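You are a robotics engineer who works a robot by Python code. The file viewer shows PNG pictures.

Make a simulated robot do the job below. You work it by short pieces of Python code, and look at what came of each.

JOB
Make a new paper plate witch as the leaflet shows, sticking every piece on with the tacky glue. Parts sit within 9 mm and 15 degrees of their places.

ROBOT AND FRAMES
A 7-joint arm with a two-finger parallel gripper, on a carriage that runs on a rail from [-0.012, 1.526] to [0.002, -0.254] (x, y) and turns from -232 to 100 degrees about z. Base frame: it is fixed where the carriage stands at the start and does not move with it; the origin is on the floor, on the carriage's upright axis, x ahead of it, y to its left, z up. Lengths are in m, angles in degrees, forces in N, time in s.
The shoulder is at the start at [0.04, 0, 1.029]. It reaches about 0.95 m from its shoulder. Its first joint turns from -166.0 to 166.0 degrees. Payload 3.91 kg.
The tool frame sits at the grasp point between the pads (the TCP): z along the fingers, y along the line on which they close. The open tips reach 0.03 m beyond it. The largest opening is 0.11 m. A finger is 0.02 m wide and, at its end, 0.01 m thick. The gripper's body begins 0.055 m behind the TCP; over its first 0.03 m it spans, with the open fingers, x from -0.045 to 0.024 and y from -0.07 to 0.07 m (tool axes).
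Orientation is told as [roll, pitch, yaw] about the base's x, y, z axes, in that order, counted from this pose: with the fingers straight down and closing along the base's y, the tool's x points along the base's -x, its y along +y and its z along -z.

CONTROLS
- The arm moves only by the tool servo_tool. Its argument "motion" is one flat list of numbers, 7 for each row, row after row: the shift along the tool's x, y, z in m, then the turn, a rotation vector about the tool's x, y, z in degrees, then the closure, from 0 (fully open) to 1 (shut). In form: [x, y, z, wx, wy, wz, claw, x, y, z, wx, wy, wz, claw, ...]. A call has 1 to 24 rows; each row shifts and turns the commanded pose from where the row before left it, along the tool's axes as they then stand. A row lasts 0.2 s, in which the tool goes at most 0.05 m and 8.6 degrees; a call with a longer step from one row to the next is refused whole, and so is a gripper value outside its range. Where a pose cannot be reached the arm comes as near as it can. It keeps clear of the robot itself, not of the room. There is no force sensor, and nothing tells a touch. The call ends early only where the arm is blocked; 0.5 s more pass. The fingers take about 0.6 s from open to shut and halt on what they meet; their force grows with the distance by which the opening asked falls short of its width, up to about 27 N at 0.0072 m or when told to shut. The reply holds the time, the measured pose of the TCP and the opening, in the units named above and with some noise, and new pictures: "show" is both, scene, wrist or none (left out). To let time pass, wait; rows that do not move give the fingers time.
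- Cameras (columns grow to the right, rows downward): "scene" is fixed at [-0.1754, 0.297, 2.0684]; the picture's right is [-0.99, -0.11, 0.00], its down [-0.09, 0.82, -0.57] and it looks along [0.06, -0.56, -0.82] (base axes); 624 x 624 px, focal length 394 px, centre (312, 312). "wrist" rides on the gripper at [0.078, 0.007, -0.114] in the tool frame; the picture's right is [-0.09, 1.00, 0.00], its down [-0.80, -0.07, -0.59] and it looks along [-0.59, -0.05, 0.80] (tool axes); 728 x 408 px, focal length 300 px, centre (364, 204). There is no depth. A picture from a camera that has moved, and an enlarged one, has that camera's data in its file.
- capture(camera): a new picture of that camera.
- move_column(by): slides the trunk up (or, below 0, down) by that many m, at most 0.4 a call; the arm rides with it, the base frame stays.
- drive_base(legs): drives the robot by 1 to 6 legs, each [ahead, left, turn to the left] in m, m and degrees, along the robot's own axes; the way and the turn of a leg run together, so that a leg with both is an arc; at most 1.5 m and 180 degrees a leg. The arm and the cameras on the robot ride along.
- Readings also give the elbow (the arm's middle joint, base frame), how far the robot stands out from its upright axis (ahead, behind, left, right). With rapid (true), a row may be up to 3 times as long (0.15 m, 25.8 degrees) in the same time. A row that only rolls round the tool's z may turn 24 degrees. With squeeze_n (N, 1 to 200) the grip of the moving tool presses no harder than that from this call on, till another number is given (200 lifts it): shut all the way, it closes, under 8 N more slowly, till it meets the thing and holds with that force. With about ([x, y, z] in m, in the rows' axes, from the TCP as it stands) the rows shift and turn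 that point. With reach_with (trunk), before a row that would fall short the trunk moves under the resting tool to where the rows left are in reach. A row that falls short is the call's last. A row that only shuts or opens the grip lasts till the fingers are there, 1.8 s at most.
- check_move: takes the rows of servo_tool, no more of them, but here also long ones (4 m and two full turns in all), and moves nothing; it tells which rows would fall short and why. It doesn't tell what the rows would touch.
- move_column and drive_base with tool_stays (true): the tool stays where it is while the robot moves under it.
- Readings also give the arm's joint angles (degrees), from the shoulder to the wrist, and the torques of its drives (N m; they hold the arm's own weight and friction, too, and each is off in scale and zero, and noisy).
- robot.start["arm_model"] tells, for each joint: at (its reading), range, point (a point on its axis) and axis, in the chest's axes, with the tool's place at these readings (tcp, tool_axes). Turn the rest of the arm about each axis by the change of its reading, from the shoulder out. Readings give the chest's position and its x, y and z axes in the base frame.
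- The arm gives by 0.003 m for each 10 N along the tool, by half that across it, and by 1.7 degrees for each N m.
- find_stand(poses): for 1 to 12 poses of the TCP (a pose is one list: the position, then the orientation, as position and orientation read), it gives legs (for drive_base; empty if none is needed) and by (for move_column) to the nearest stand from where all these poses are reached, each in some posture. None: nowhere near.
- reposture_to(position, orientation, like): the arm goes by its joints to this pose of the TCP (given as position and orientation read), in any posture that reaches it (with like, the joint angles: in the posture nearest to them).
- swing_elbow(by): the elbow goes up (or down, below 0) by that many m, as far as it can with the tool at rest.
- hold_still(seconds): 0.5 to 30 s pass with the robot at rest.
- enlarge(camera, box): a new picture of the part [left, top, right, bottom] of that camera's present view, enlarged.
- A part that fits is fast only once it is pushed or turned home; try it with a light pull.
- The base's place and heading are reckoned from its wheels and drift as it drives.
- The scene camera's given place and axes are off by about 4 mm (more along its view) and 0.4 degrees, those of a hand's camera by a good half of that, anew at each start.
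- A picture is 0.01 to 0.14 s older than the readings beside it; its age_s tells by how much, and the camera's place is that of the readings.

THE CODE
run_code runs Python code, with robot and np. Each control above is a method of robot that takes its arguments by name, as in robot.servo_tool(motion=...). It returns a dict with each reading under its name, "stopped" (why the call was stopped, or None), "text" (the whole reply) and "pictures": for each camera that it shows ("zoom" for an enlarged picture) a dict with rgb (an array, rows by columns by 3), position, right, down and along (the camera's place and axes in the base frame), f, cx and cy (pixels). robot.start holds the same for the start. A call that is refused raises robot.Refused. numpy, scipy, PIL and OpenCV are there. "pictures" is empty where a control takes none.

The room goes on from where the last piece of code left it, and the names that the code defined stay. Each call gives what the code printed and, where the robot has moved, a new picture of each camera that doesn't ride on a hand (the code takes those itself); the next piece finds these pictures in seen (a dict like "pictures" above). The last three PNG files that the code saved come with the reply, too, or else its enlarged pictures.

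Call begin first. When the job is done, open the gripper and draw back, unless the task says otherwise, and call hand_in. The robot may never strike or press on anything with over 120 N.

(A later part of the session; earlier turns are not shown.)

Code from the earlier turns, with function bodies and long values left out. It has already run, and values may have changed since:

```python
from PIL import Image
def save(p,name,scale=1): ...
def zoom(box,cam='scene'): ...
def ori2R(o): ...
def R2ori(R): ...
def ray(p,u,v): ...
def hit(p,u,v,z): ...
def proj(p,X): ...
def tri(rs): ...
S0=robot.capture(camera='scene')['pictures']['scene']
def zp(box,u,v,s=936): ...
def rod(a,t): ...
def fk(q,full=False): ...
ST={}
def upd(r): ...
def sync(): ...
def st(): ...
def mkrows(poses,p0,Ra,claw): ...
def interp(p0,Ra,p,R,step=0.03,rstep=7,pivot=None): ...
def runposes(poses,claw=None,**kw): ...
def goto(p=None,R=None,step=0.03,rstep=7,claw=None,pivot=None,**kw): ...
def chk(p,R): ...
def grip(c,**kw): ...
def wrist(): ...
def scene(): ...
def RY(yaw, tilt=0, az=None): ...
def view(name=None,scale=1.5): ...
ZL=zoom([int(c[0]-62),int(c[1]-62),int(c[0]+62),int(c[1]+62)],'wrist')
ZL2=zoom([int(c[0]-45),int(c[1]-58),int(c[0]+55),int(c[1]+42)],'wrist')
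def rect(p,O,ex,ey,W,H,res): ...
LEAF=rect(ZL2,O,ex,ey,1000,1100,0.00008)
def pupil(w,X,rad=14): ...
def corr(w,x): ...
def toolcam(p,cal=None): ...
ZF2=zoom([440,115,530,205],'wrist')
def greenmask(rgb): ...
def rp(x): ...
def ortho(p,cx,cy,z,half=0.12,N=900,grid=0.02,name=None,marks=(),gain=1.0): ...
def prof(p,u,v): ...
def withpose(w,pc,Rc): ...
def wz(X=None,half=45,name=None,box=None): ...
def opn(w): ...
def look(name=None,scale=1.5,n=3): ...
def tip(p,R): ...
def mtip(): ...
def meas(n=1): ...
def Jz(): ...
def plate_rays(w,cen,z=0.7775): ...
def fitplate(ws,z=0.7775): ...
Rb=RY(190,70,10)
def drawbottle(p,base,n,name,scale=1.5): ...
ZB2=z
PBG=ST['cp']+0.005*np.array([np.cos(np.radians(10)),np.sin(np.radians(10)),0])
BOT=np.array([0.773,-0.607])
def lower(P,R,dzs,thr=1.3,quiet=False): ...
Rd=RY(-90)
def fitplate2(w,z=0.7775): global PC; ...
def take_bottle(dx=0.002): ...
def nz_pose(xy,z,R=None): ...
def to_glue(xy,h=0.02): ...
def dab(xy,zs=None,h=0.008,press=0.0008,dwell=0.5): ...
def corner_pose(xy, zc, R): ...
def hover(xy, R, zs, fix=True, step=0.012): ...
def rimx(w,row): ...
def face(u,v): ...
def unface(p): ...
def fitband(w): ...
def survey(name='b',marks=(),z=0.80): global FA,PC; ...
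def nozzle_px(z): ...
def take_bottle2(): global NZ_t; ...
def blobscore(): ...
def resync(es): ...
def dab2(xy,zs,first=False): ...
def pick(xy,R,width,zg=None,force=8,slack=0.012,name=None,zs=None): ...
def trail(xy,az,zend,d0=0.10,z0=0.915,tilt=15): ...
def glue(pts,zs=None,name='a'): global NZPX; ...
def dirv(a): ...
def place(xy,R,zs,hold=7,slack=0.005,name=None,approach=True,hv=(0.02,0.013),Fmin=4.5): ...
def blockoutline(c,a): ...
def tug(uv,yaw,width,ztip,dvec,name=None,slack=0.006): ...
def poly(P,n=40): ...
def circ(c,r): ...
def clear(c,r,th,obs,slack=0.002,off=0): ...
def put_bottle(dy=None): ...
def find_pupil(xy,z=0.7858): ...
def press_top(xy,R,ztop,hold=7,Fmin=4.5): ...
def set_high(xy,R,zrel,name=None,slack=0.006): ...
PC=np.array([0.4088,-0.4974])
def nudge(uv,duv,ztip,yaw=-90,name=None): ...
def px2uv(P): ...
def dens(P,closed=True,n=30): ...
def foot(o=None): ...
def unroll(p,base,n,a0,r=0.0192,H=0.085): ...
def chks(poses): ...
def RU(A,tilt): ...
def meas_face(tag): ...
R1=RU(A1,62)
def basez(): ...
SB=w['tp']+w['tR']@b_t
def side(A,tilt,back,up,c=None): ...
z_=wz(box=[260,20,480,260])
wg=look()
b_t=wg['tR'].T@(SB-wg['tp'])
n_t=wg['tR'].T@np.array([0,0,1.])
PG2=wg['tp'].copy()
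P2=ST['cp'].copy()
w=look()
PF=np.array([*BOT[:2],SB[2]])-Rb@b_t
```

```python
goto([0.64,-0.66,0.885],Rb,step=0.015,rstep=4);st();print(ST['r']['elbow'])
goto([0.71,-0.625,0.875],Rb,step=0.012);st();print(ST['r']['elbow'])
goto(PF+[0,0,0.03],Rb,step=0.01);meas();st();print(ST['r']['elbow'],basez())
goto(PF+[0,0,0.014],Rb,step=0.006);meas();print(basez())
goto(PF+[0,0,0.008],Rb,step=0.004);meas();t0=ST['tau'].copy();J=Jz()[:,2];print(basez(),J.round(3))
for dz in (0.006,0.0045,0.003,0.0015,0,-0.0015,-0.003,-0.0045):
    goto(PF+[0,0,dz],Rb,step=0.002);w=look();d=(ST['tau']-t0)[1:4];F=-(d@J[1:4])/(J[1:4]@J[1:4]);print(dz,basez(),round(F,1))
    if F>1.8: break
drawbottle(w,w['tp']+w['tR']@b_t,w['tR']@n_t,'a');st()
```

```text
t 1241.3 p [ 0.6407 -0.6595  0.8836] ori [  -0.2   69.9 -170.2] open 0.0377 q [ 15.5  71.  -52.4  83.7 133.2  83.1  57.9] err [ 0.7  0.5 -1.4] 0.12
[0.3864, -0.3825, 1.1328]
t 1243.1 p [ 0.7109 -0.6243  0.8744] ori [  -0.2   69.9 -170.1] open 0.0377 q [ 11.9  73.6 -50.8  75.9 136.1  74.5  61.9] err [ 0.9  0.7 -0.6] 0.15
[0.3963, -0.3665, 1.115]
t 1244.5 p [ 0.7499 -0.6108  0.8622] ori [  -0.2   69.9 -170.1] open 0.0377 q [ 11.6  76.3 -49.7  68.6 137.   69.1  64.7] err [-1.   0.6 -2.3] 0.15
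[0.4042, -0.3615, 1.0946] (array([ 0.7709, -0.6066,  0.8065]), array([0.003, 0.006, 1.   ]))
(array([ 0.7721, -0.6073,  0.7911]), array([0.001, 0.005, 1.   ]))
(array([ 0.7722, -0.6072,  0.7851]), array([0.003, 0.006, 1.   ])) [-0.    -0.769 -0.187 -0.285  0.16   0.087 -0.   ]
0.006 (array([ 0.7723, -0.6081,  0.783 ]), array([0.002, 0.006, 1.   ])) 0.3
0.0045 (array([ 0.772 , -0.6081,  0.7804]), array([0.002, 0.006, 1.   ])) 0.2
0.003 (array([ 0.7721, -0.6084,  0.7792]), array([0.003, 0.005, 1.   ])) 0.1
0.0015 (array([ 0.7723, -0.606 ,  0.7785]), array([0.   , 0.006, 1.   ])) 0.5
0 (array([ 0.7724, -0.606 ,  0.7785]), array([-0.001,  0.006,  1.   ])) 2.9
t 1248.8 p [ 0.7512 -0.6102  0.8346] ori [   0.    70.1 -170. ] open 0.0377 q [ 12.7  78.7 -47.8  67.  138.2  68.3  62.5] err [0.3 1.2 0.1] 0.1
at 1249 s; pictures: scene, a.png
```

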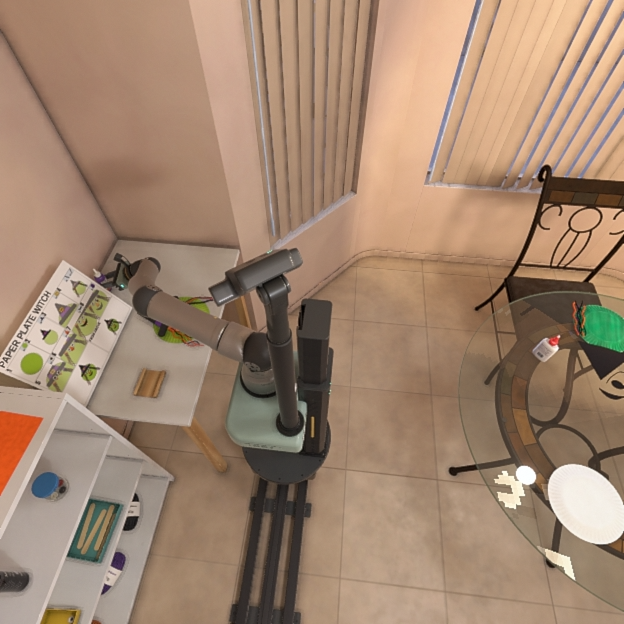

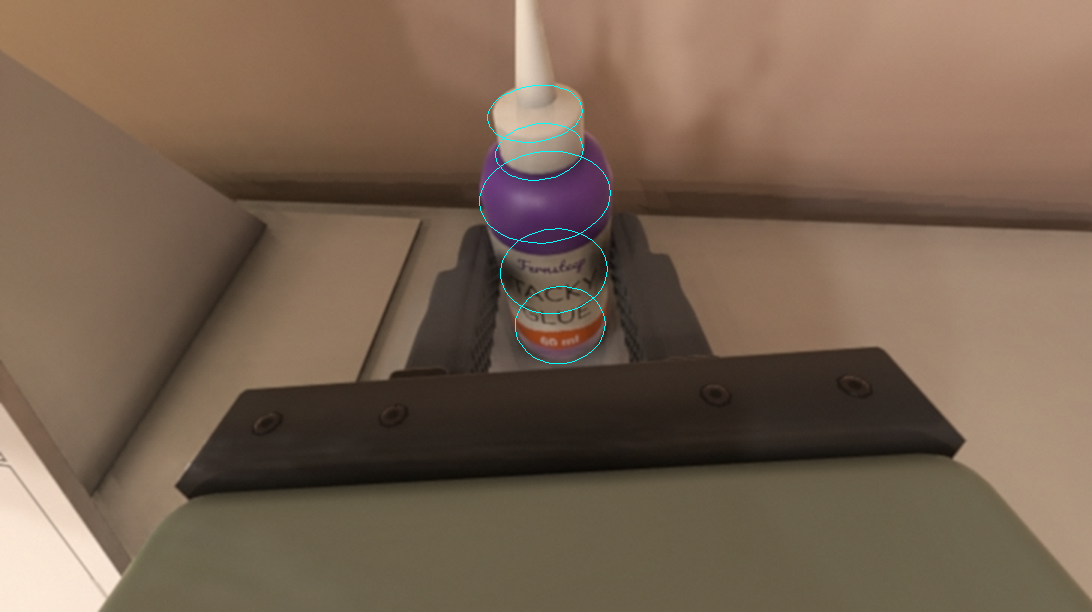

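```python
grip(opn(0.042));upd(robot.hold_still(seconds=0.6));print(ST['open']);grip(opn(0.068));upd(robot.hold_still(seconds=0.6));print(ST['open'])
assert ST['open']>0.063
goto(ST['cp']-0.07*Rb[:,2]+[0,0,0.012],Rb,step=0.01,squeeze_n=200)
goto([0.62,-0.645,0.92],Rb,step=0.015);w=look();drawbottle(w,[*BOT[:2],0.778],[0,0,1],'a');st();print(ST['r']['elbow'])
z_=wz(np.array([*BOT[:2],0.83]),80)
Image.fromarray(np.vstack([unroll(ZB2,[*BOT[:2],0.777],[0,0,1],[-1,0,0]),unroll(z_,[*BOT[:2],0.777],[0,0,1],[-1,0,0])])).save('b.png')
```

```text
0.0426
0.0683
t 1255.1 p [ 0.6186 -0.6451  0.9183] ori [  -0.1   70.1 -169.9] open 0.0683 q [ 12.6  65.8 -55.   91.  130.9  85.7  57.4] err [-1.4 -0.1 -1.7] 0.22
[0.3798, -0.3672, 1.1665]
at 1255 s; pictures: scene, a.png, b.png
```

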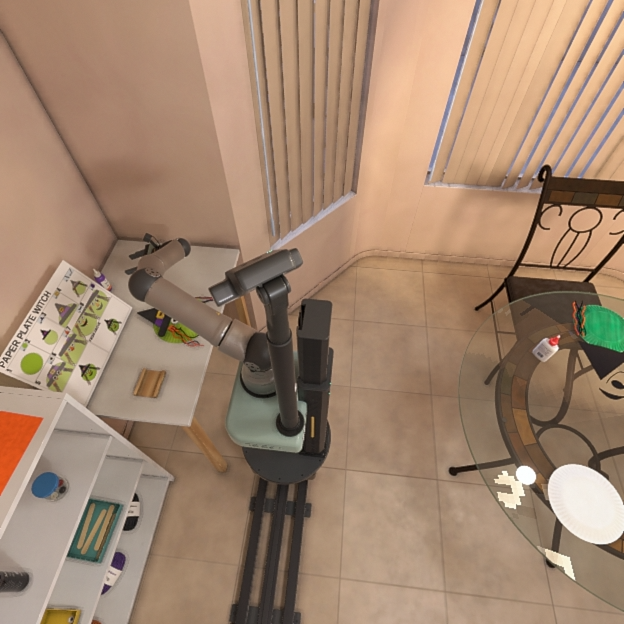

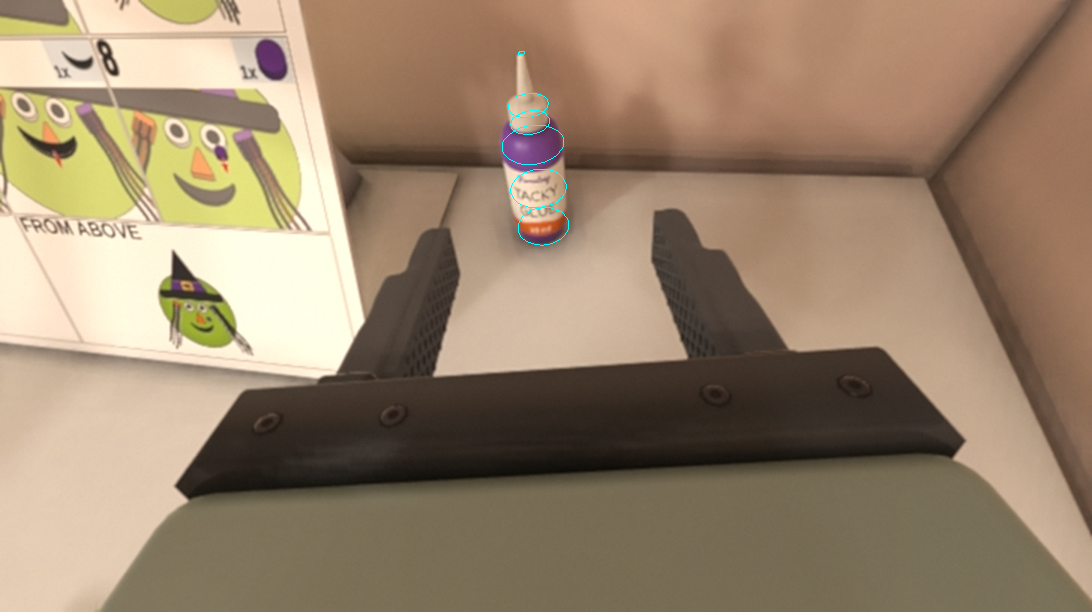

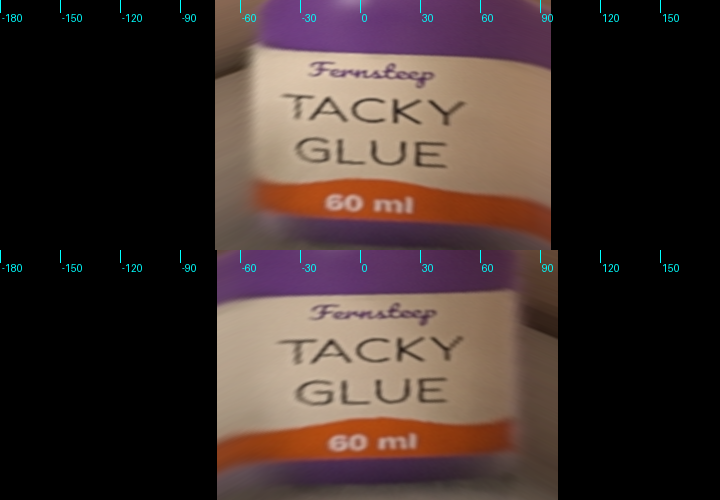

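```python
goto([0.60,-0.63,0.97],Rb,step=0.02);goto([0.50,-0.58,1.0],RY(-150,30,10),step=0.02,rstep=5);st()
goto([0.45,-0.47,1.0],Rd,step=0.02,rstep=5,claw=0);st();print(ST['r']['elbow'])
goto([PC[0]+0.02,PC[1]-0.03,1.0],Rd,step=0.02);w=look();r=fitplate([w]);print(r);PC=r[0][:2].copy()
z_=wz(box=[170,0,540,240])
I=ortho(z_,*face(0,0.0),0.797,0.19,grid=0,gain=1.2).rotate(90);I.save('a.png');ZFIN=z_
for k in ['ZF1','ZF2','ZL2']: print(k,globals()[k]['rgb'].shape)
Image.fromarray(ZF2['rgb']).save('b.png')
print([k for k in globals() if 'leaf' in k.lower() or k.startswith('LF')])
```

```text
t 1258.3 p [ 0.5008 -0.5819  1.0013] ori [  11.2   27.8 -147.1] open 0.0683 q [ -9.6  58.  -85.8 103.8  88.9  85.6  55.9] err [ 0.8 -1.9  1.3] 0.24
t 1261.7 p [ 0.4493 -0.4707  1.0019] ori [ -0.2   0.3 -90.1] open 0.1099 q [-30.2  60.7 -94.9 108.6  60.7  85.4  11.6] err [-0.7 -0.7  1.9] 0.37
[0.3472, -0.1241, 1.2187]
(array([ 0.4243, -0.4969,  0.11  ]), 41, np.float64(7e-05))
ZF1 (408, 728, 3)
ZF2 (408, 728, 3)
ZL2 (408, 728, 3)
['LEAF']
at 1263 s; pictures: scene, a.png, b.png
```

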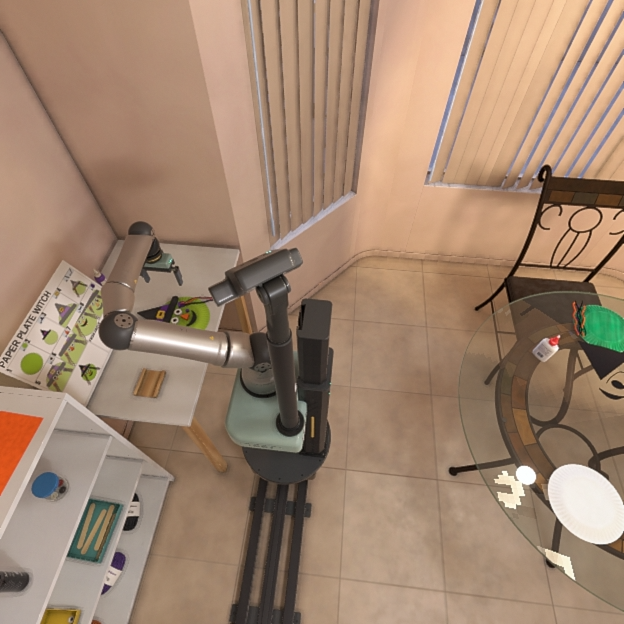

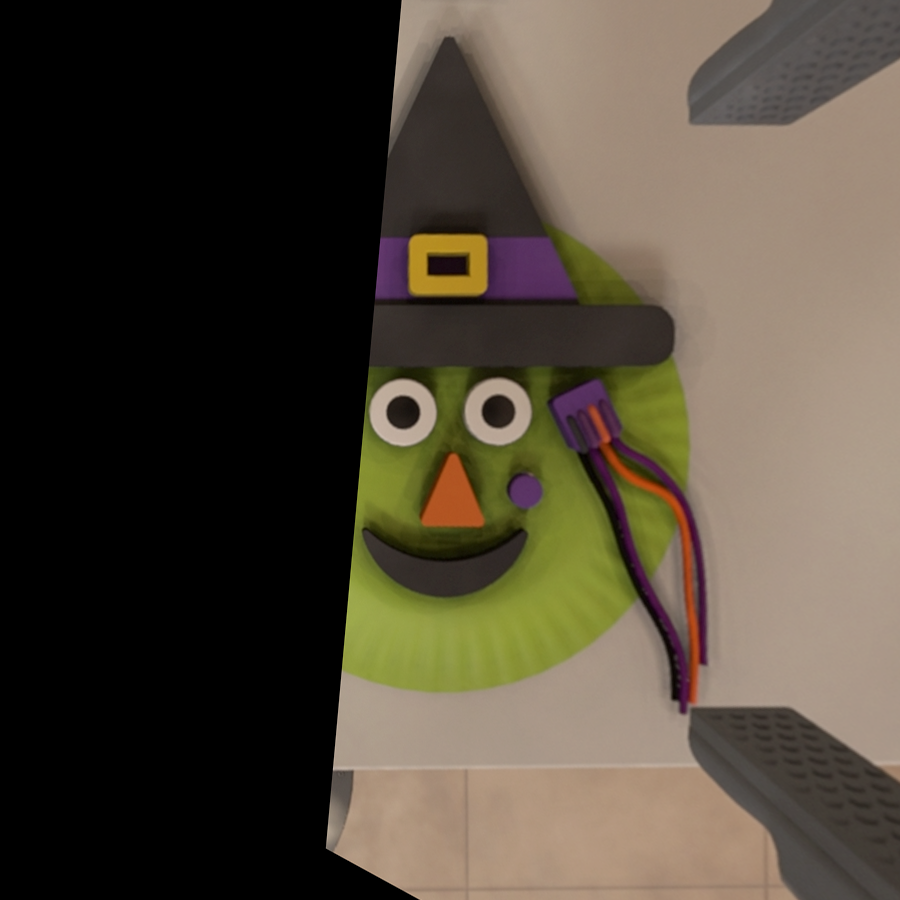

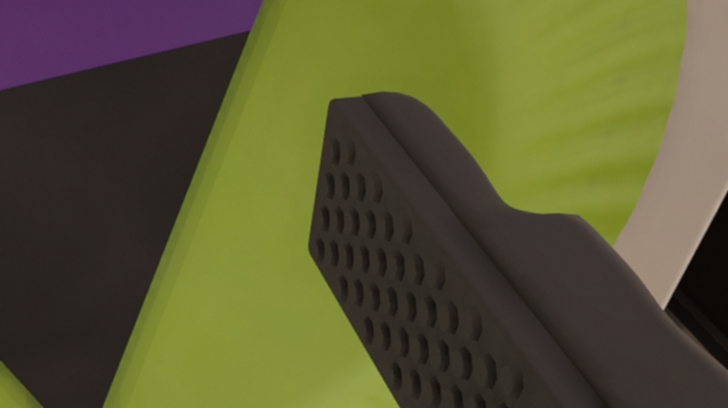

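```python
r=upd(robot.swing_elbow(by=0.2));print(r['elbow'],ST['q'])
Rv=RY(-90,-30)
goto([PC[0]+0.01,PC[1]-0.0,1.0],Rv,step=0.02,rstep=5);w=look();r=fitplate([w]);print(r);PC=r[0][:2].copy();st()
c=proj(w,np.r_[face(0,0.01),0.79]);print(c)
z_=wz(box=[int(c[0]-200),max(0,int(c[1]-140)),int(c[0]+200),int(c[1]+140)]);ZFIN=z_
I=ortho(z_,*face(0,0.0),0.799,0.19,grid=0,gain=1.2).rotate(90);I.save('a.png')
print(type(LEAF),getattr(LEAF,'shape',None), LEAF if not hasattr(LEAF,'shape') or LEAF.size<50 else '')
Image.fromarray(np.vstack([ZL['rgb'],ZL2['rgb']]) if ZL['rgb'].shape[1]==ZL2['rgb'].shape[1] else ZL2['rgb']).save('b.png')
```

```text
[0.1892, -0.3341, 1.3739] [ 23.6  20.3 -12.7 104.    5.4  56.5  51.4]
(array([ 0.4232, -0.4964,  0.1098]), 50, np.float64(9e-05))
t 1266.9 p [ 0.4331 -0.495   1.0001] ori [ -0.3  30.2 -89.9] open 0.1099 q [35.3 26.6 -7.5 98.4 25.5 78.3 36.9] err [-1.2  1.9  0.1] 0.41
[374.5234 180.9686]
<class 'numpy.ndarray'> (1100, 1000, 3)
at 1267 s; pictures: scene, a.png, b.png
```

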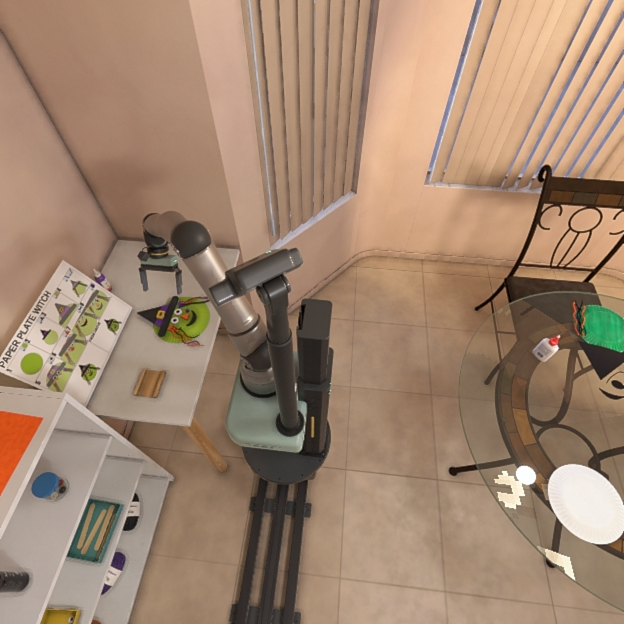

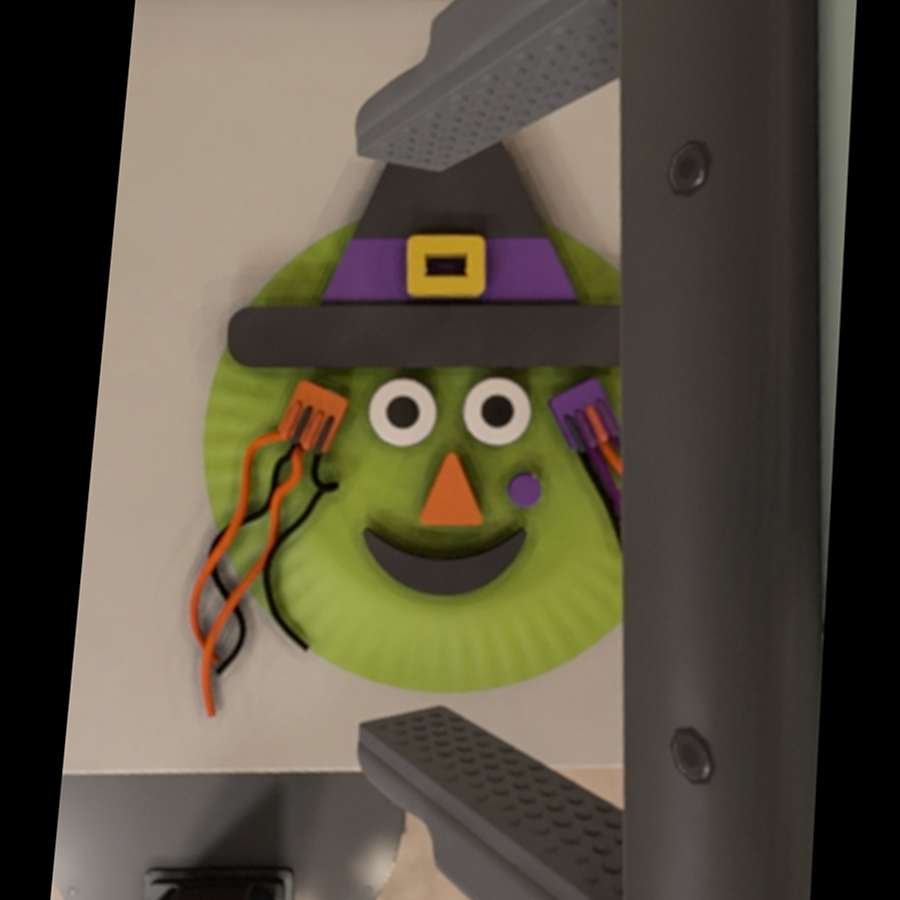

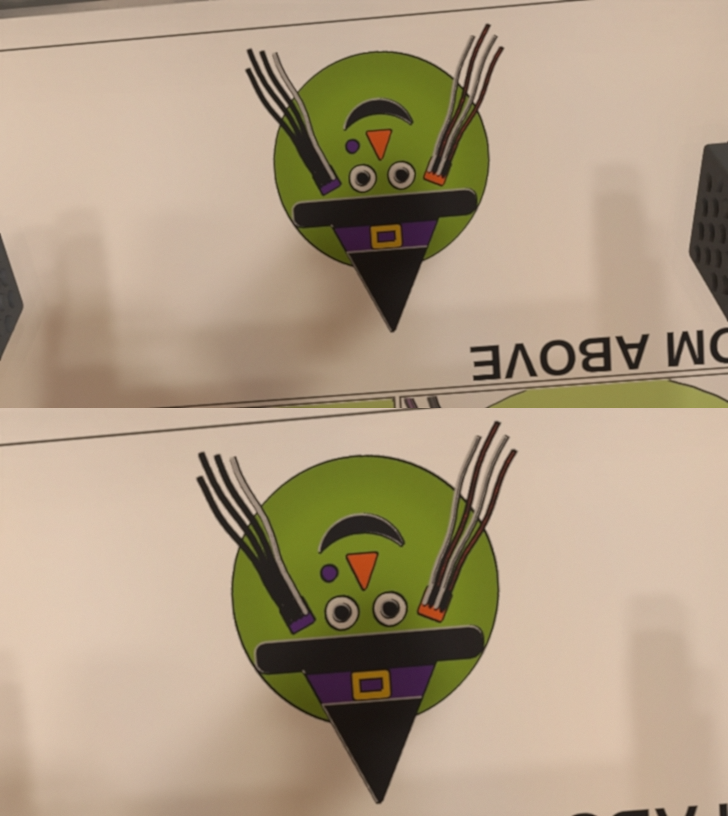

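```python
goto([PC[0]+0.03,PC[1]-0.085,1.03],Rv,step=0.02);w=look();r=fitplate([w]);print(r);PC=r[0][:2].copy()
c=proj(w,np.r_[face(0,0.01),0.79]);z_=wz(box=[int(c[0]-190),max(0,int(c[1]-115)),int(c[0]+190),int(c[1]+115)]);ZFIN=z_
A=np.array(ortho(z_,*face(0,0.0),0.799,0.19,grid=0,gain=1.2).rotate(90))
import cv2
L=LEAF.astype(float);g=((L[...,1]>L[...,2]+45)&(L[...,1]>L[...,0]-5)).astype(np.uint8);g=cv2.morphologyEx(g,cv2.MORPH_OPEN,np.ones((5,5)))
(cx,cy),rr=cv2.minEnclosingCircle(np.argwhere(g)[:,::-1].astype(np.float32));print(cx,cy,rr)
G=A.astype(float);g2=((G[...,1]>G[...,2]+45)&(G[...,1]>G[...,0]-0)).astype(np.uint8);g2=cv2.morphologyEx(g2,cv2.MORPH_OPEN,np.ones((5,5)));(ax,ay),ar=cv2.minEnclosingCircle(np.argwhere(g2)[:,::-1].astype(np.float32));print(ax,ay,ar)
s=(0.11/(0.38/900))/(rr+2);M=np.array([[s,0,450-s*cx],[0,s,450-s*cy]])
Lw=cv2.warpAffine(LEAF,M,(900,900),flags=cv2.INTER_AREA)
E=cv2.Canny(cv2.GaussianBlur(Lw,(3,3),0),60,140)>0;B=A.copy();B[E]=(0,255,255)
Image.fromarray(np.hstack([A[:,130:770],B[:,130:770]])).save('a.png')
goto([0.42,-0.45,1.02],Rd,step=0.02,rstep=5)
sc=robot.capture(camera='scene')['pictures']['scene']
bx=(0,220,260,460)
Image.fromarray(np.hstack([np.array(Image.fromarray(q['rgb']).crop(bx).resize((650,600),Image.LANCZOS)) for q in (S0,sc)])).save('b.png')
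```

```text
(array([ 0.4236, -0.4957,  0.11  ]), 66, np.float64(9e-05))
500.763916015625 545.2159423828125 329.18670654296875
459.232666015625 445.5250549316406 246.45982360839844
at 1270 s; pictures: scene, a.png, b.png
```

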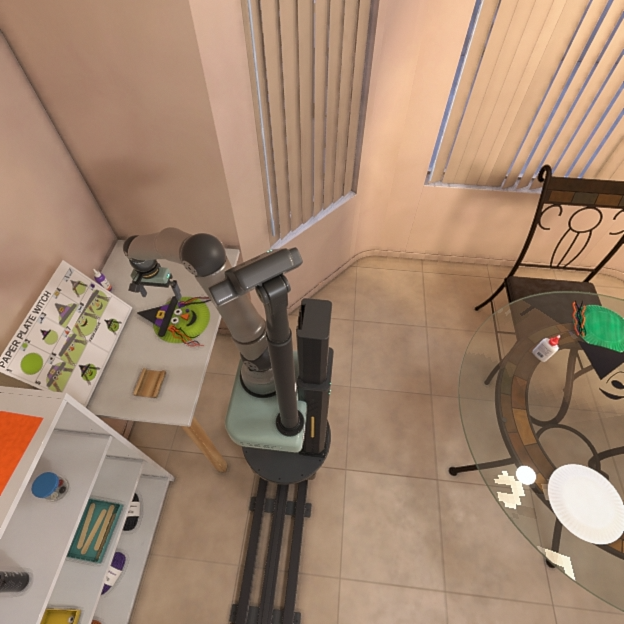

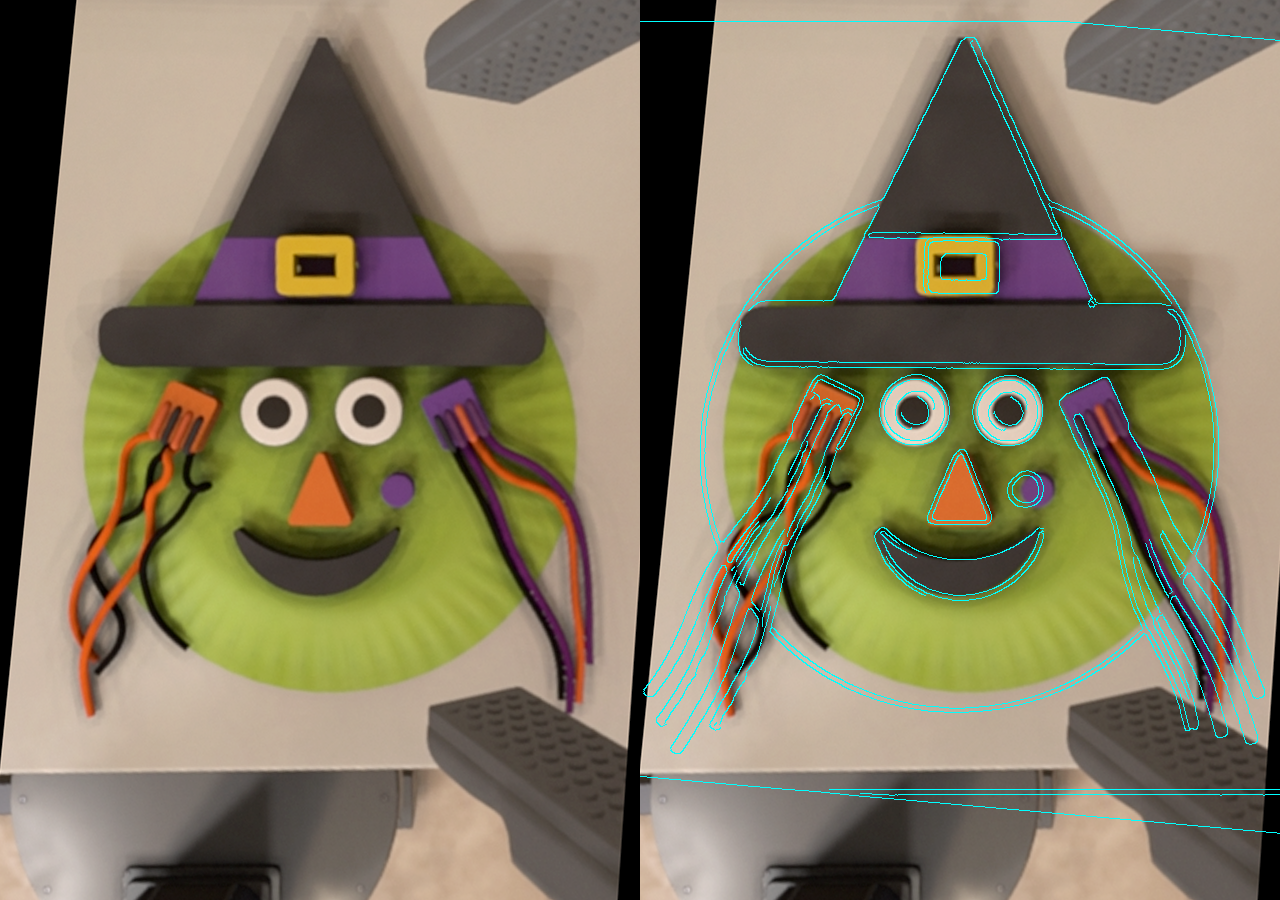

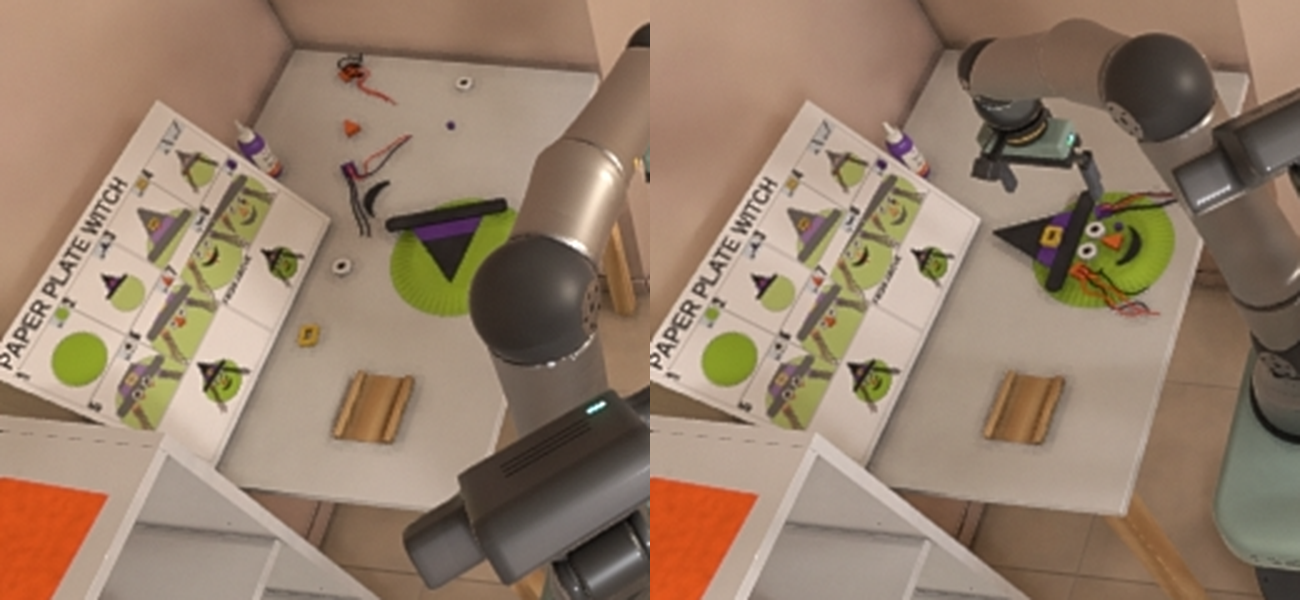

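```python
goto([0.42,-0.42,1.06],Rd,step=0.02,claw=0)
upd(robot.hold_still(seconds=30));upd(robot.hold_still(seconds=30))
w=look();print(fitplate([w]));c=proj(w,np.r_[face(0,0.01),0.79]);save(wz(box=[int(c[0]-170),max(0,int(c[1]-100)),int(c[0]+170),int(c[1]+100)]),'a.png',1.4)
save(zoom([60,230,250,420],'scene'),'b.png',1.2);st()
```

```text
(array([ 0.4235, -0.4976,  0.1097]), 68, np.float64(0.00012))
t 1331.2 p [ 0.4214 -0.4184  1.0611] ori [ -0.1  -0.2 -89.7] open 0.1099 q [ 14.1   6.1  -9.5 112.4   1.1  61.6  65.7] err [1.4 1.6 1.1] 0.37
at 1331 s; pictures: scene, a.png, b.png
```

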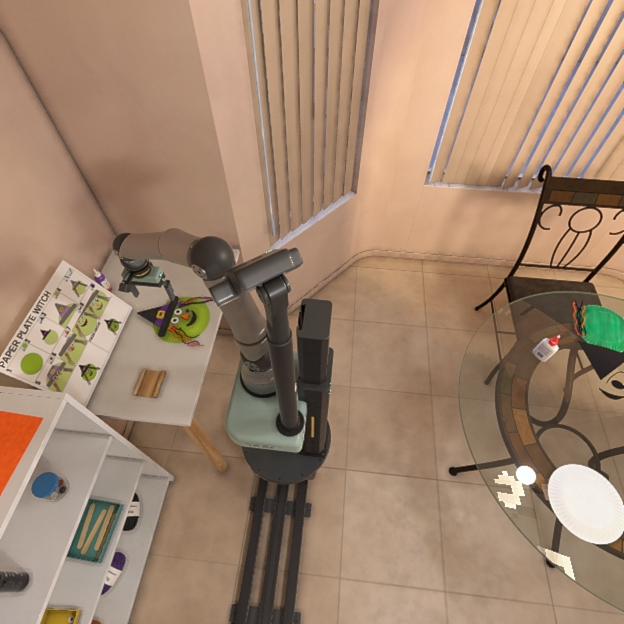

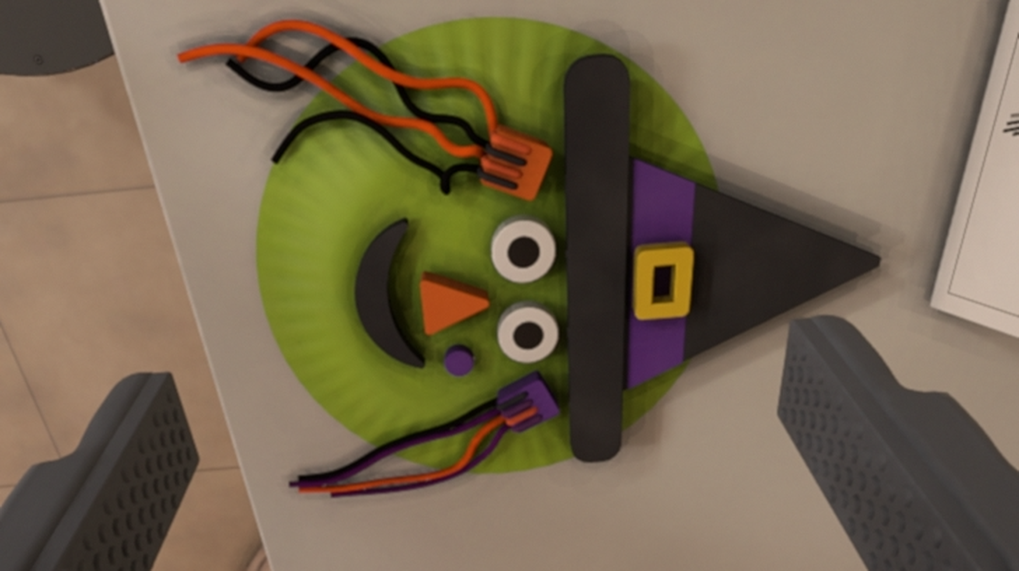

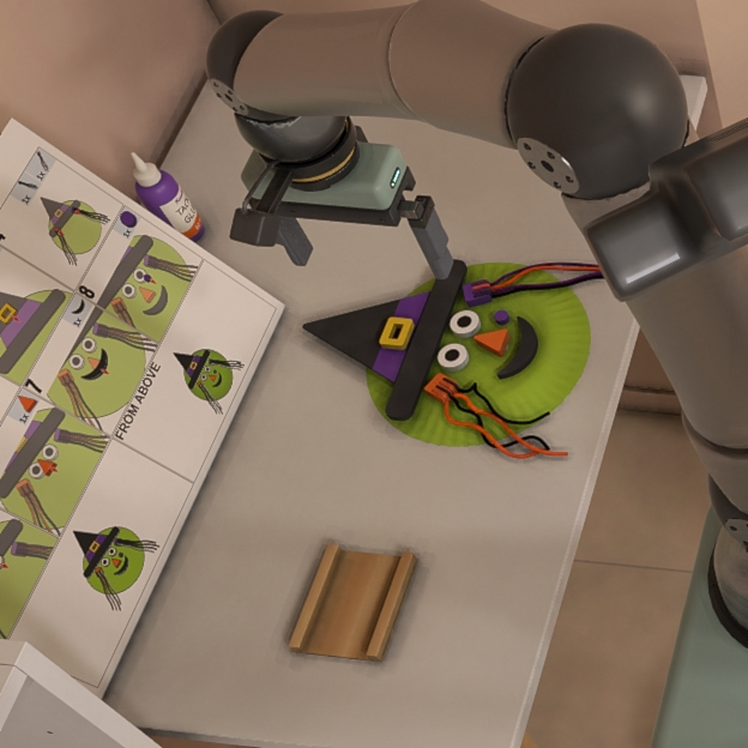

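Request:
hand_in()

```text
Handed in.
```

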